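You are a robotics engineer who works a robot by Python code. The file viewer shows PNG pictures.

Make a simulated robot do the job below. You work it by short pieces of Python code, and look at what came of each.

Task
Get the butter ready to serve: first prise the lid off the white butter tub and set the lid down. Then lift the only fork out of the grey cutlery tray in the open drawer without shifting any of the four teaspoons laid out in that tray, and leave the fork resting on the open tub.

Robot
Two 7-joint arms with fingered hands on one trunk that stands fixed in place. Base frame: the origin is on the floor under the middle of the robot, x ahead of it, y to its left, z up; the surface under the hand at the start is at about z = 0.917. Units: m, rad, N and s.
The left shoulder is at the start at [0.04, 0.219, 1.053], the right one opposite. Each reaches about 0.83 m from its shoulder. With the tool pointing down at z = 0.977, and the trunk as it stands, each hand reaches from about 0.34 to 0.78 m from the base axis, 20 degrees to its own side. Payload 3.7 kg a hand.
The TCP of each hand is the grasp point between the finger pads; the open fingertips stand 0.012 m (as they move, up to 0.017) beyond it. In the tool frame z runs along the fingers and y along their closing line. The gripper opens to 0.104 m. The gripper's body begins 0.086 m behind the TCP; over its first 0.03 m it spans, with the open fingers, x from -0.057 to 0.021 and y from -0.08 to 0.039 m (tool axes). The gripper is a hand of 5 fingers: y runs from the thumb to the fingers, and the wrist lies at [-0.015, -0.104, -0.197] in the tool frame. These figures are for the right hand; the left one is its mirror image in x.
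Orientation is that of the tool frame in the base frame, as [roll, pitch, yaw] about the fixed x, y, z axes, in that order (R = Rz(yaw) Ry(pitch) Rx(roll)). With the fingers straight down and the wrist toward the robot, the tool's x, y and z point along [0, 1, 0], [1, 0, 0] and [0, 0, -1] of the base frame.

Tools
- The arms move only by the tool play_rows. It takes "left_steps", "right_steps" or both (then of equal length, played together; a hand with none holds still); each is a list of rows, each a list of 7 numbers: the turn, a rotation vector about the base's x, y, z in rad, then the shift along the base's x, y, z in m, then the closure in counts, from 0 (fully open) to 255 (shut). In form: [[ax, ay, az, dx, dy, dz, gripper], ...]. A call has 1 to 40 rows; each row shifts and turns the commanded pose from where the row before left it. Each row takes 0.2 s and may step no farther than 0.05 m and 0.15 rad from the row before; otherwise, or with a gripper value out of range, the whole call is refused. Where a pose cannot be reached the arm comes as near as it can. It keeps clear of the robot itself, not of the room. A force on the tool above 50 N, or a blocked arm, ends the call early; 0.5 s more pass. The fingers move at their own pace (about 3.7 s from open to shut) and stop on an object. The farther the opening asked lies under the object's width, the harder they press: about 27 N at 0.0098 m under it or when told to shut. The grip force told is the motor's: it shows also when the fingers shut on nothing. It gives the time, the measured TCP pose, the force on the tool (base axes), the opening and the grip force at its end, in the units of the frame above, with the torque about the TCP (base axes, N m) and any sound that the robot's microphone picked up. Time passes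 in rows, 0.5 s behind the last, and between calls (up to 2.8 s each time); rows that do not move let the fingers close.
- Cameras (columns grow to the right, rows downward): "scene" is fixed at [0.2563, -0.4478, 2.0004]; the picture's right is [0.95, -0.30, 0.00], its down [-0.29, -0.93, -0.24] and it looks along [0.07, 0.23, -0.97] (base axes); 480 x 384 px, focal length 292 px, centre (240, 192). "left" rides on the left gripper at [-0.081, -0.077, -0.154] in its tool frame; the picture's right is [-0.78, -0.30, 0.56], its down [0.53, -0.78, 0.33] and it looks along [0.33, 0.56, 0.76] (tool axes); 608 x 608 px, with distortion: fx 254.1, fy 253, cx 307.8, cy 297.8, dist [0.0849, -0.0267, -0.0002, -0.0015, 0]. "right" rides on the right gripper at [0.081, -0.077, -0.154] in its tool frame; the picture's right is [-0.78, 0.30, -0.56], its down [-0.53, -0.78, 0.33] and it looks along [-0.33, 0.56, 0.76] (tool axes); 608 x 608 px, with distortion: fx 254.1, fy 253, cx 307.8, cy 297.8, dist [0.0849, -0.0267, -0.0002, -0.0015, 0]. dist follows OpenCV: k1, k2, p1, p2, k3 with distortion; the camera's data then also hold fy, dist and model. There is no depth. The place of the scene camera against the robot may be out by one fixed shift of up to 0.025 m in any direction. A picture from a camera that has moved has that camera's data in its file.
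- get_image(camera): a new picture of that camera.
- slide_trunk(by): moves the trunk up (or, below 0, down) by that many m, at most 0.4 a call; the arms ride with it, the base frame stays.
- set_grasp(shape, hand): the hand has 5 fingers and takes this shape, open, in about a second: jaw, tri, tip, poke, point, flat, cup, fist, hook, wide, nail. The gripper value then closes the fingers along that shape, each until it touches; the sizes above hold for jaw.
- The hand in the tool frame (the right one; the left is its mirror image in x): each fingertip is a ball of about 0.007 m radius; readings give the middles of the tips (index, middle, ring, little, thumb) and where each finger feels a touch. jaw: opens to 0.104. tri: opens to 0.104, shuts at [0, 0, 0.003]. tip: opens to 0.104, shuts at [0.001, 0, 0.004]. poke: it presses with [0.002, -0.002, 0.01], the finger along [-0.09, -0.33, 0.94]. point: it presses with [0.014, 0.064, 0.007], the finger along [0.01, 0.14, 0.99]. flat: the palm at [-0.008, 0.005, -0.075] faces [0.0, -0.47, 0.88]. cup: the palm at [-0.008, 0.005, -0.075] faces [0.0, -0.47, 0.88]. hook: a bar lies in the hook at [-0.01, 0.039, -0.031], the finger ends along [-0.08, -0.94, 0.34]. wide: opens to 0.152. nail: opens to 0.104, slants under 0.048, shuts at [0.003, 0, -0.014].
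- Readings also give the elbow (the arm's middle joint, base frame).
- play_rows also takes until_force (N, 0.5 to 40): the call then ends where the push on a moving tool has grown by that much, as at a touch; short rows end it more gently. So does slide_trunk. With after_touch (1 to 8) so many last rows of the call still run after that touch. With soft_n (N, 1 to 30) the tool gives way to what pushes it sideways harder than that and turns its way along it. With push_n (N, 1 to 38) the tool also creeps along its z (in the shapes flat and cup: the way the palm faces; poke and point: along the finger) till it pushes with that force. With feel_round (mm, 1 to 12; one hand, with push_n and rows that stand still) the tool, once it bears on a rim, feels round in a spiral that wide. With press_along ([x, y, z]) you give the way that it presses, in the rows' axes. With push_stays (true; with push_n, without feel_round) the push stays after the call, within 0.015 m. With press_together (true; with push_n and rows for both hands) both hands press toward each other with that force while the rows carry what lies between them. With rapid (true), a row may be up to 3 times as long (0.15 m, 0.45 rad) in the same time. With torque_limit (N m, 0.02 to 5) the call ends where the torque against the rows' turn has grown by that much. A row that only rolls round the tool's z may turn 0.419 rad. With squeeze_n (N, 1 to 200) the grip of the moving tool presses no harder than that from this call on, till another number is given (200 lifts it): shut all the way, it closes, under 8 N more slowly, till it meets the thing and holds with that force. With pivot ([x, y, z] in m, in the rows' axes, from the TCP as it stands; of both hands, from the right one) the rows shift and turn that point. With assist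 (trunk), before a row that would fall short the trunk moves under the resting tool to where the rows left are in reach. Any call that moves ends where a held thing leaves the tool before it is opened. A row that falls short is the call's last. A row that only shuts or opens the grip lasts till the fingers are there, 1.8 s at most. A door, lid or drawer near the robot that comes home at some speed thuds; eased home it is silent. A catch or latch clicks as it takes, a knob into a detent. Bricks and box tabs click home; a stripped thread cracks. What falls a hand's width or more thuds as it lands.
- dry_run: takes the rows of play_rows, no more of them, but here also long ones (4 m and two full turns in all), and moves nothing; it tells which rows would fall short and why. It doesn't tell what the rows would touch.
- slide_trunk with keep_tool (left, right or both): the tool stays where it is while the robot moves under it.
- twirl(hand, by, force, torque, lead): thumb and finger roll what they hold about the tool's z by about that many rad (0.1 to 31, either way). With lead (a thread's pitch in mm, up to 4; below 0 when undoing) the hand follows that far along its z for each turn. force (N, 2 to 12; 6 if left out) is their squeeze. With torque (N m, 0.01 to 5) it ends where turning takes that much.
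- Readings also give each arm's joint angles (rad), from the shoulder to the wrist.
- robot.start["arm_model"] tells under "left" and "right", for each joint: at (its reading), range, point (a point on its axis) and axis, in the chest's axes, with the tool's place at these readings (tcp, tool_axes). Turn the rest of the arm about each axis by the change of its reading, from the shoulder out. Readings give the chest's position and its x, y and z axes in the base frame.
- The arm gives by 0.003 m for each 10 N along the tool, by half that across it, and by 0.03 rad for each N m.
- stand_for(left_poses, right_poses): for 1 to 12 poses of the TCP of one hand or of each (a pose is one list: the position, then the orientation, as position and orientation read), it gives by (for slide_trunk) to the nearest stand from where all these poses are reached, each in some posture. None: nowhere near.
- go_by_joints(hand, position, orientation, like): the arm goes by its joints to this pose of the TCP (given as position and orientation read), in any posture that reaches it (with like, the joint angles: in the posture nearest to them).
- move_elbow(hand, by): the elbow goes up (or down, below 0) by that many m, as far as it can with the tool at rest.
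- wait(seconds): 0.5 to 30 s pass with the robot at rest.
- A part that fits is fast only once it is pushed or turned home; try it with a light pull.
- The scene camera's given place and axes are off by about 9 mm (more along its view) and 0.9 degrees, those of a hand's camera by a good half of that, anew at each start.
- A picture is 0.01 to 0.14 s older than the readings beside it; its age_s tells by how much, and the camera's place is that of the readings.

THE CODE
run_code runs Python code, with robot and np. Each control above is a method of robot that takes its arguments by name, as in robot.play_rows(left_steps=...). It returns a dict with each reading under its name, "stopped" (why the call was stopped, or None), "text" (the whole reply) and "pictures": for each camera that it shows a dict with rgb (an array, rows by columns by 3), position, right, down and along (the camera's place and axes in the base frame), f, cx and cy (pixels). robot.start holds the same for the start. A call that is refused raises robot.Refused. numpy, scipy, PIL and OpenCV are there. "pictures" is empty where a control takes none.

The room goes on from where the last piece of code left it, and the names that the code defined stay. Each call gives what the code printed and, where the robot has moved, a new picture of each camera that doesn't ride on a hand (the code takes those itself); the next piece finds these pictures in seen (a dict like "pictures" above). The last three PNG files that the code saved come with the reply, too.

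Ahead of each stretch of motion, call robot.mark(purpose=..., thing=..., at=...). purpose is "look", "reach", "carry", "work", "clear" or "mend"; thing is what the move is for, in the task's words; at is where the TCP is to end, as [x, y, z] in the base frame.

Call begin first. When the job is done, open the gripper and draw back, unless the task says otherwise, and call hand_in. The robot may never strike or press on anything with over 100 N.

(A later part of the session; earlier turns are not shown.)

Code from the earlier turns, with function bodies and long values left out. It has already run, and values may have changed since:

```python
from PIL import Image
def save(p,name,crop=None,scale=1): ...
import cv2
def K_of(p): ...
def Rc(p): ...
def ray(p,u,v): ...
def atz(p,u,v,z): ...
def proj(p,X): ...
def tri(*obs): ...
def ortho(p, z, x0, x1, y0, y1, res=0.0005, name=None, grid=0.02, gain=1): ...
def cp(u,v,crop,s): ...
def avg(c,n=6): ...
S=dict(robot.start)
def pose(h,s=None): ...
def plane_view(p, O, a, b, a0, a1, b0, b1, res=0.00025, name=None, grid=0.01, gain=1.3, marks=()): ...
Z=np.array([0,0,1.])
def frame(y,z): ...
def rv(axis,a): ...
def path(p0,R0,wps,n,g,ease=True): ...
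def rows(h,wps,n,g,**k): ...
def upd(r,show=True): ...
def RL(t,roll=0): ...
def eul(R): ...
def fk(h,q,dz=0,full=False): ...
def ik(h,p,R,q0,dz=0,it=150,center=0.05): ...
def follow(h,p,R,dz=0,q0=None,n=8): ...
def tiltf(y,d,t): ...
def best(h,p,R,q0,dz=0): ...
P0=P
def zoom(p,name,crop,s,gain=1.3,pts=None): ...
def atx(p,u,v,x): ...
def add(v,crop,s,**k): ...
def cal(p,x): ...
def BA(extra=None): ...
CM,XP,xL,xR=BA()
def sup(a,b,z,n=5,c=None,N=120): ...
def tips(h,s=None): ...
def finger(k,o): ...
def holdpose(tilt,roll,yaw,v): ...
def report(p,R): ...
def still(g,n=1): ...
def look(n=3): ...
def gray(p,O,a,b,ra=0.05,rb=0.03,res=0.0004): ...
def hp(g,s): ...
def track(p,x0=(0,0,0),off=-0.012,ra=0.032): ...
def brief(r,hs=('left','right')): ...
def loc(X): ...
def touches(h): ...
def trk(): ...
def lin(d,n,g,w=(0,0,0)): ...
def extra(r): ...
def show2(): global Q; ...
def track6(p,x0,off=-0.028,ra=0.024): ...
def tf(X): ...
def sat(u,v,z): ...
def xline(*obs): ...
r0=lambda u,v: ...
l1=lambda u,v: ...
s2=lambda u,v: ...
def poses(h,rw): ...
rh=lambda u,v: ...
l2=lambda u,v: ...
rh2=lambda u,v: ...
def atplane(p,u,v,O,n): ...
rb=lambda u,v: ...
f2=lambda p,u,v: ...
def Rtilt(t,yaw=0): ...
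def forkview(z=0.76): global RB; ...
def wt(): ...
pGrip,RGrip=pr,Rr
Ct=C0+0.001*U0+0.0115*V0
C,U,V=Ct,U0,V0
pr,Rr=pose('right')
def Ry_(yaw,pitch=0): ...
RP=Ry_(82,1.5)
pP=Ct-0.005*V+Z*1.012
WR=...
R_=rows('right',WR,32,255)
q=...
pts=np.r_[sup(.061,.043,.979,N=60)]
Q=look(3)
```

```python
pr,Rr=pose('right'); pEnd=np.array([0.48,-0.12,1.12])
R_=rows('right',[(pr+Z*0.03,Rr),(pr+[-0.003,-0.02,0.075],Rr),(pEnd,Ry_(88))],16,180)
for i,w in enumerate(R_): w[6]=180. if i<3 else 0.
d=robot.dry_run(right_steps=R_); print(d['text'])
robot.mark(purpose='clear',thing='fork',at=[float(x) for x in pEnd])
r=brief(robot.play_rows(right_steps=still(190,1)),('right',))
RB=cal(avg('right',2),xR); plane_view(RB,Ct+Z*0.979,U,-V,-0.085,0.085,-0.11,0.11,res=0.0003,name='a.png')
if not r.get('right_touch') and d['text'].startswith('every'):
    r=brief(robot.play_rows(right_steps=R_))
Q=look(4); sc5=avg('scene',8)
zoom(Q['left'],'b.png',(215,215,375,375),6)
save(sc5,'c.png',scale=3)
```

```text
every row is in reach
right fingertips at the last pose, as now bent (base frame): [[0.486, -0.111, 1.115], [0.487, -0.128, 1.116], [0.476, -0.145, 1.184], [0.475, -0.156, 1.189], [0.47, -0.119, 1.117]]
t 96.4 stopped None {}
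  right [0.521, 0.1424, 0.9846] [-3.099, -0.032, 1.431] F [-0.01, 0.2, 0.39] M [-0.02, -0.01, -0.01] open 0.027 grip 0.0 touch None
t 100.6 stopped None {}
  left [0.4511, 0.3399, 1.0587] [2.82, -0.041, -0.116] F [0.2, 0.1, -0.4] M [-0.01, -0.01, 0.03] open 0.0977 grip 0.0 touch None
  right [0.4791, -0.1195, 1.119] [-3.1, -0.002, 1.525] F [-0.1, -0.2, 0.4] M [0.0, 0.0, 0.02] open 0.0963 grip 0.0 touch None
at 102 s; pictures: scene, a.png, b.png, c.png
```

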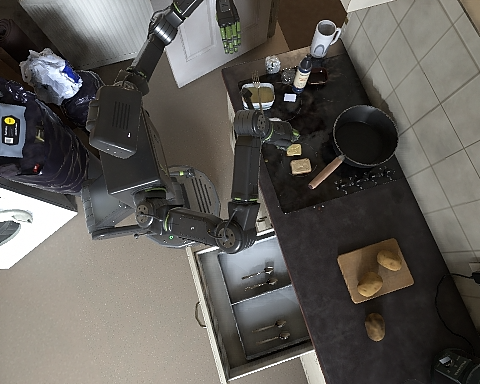

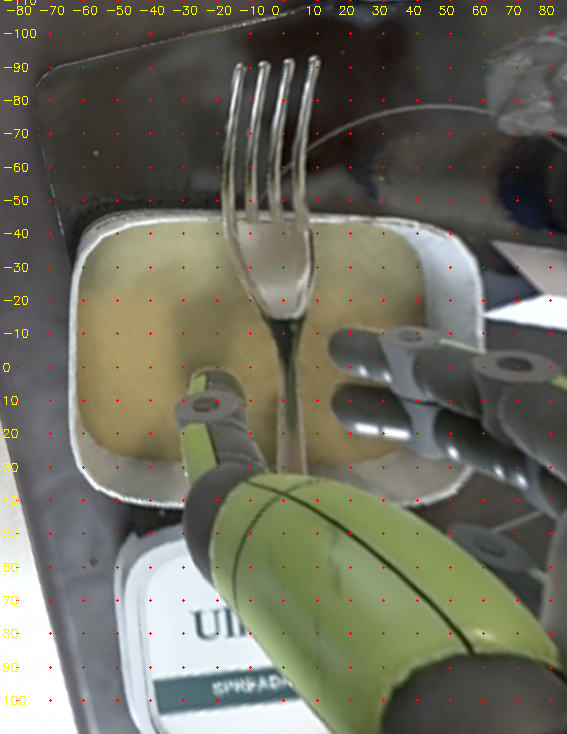

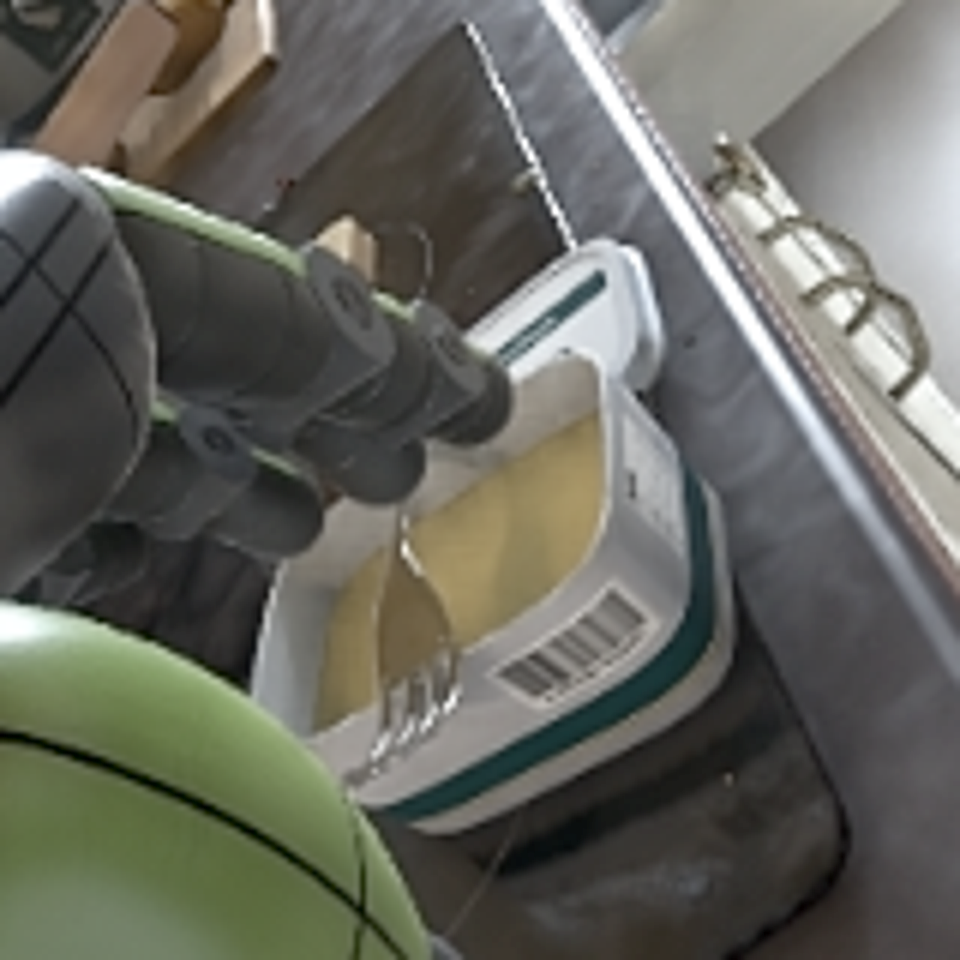

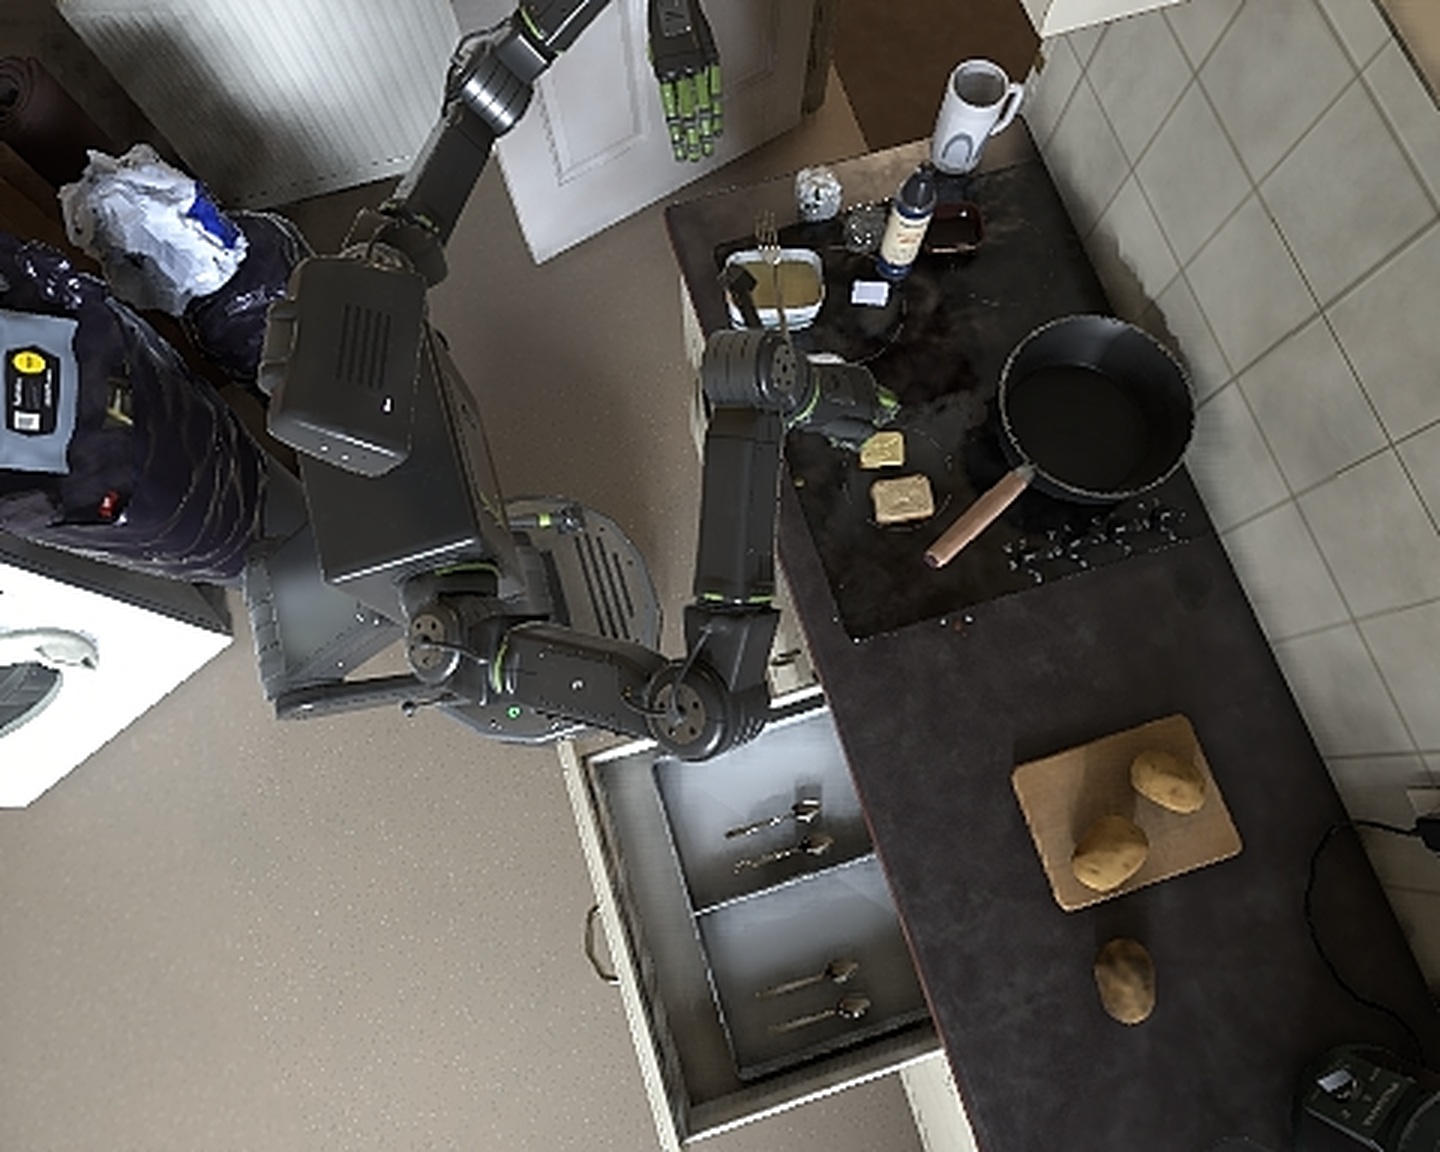

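```python
cr=(210,245,320,365)
ims=[np.asarray(Image.fromarray(p['rgb']).crop(cr).resize((660,720),Image.BICUBIC)) for p in(P0['scene'],avg('scene',8))]
Image.fromarray(np.concatenate(ims,1)).save('a.png')
g0=cv2.cvtColor(P0['scene']['rgb'],cv2.COLOR_RGB2GRAY).astype(np.float32); g1=cv2.cvtColor(sc5['rgb'],cv2.COLOR_RGB2GRAY).astype(np.float32)
for n,(x0,y0,x1,y1) in {'near pair':(238,262,282,296),'far pair':(248,315,294,350)}.items():
    print(n,cv2.findTransformECC(g0[y0:y1,x0:x1],g1[y0:y1,x0:x1],np.eye(2,3,dtype=np.float32),cv2.MOTION_TRANSLATION))
save(avg('right',4),'b.png',scale=2)
```

```text
near pair (0.9807410089459401, array([[ 1.    ,  0.    , -0.1221],
       [ 0.    ,  1.    ,  0.0501]], dtype=float32))
far pair (0.9917309628091612, array([[ 1.    ,  0.    , -0.0574],
       [ 0.    ,  1.    , -0.0592]], dtype=float32))
at 105 s; pictures: a.png, b.png
```

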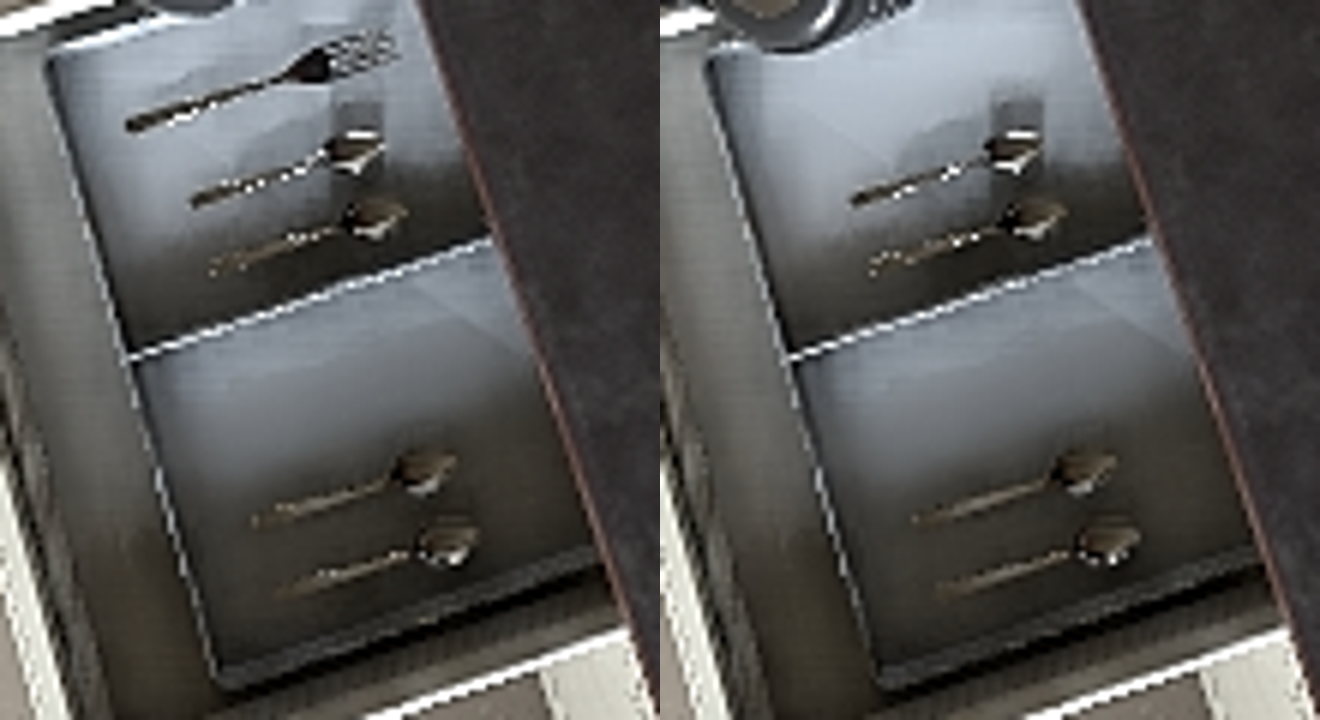

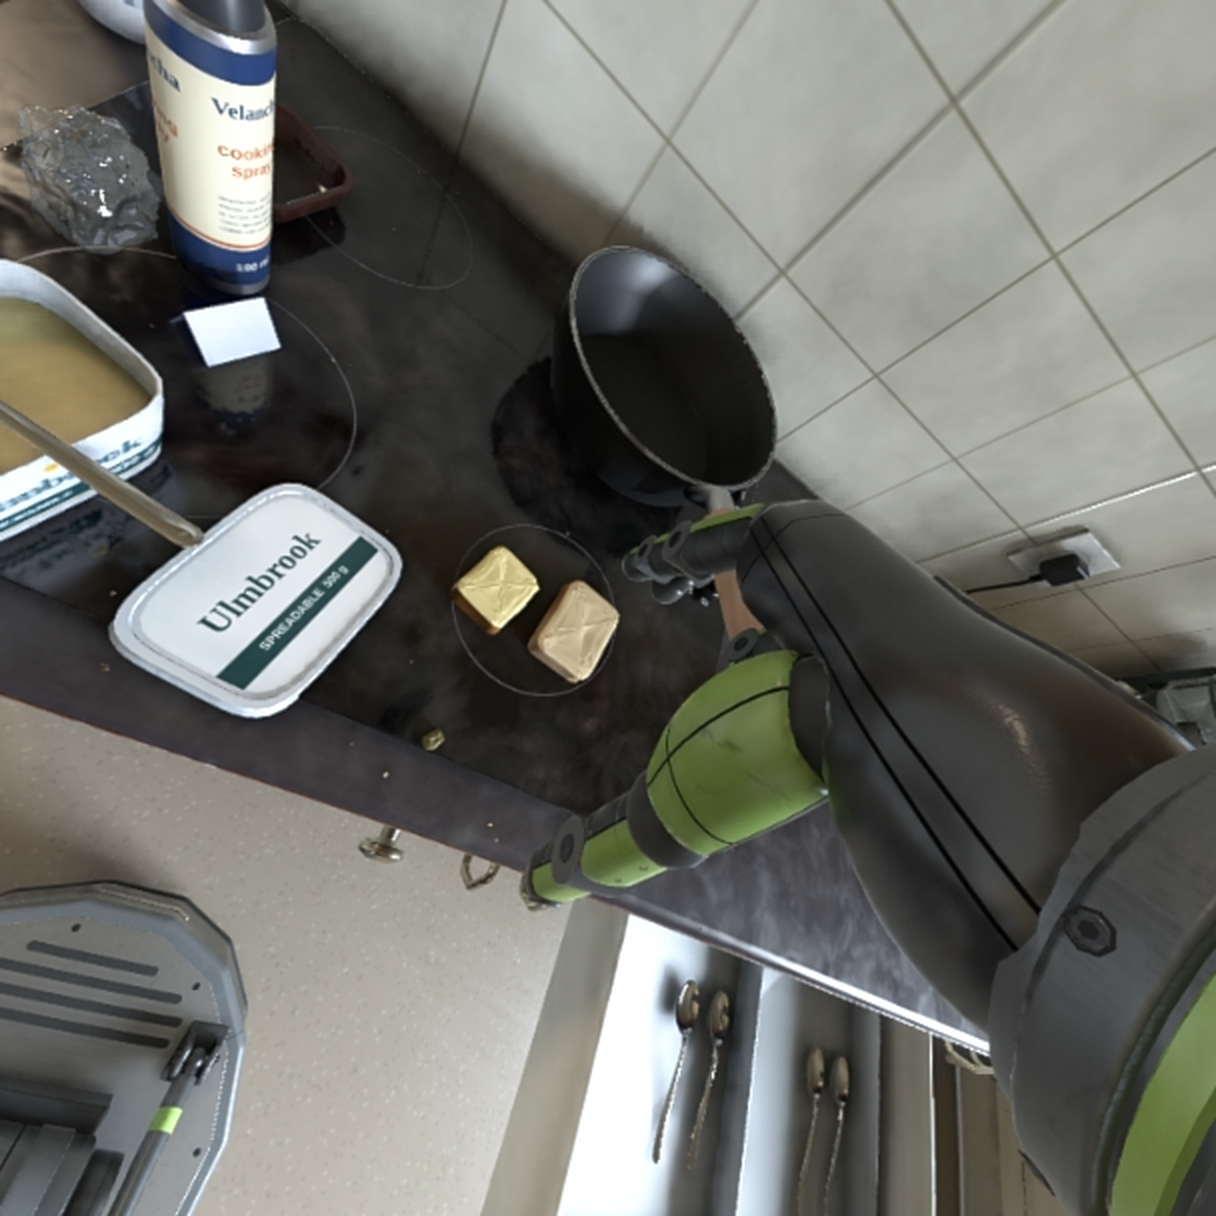

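Request:
hand_in()

```text
Handed in.
```

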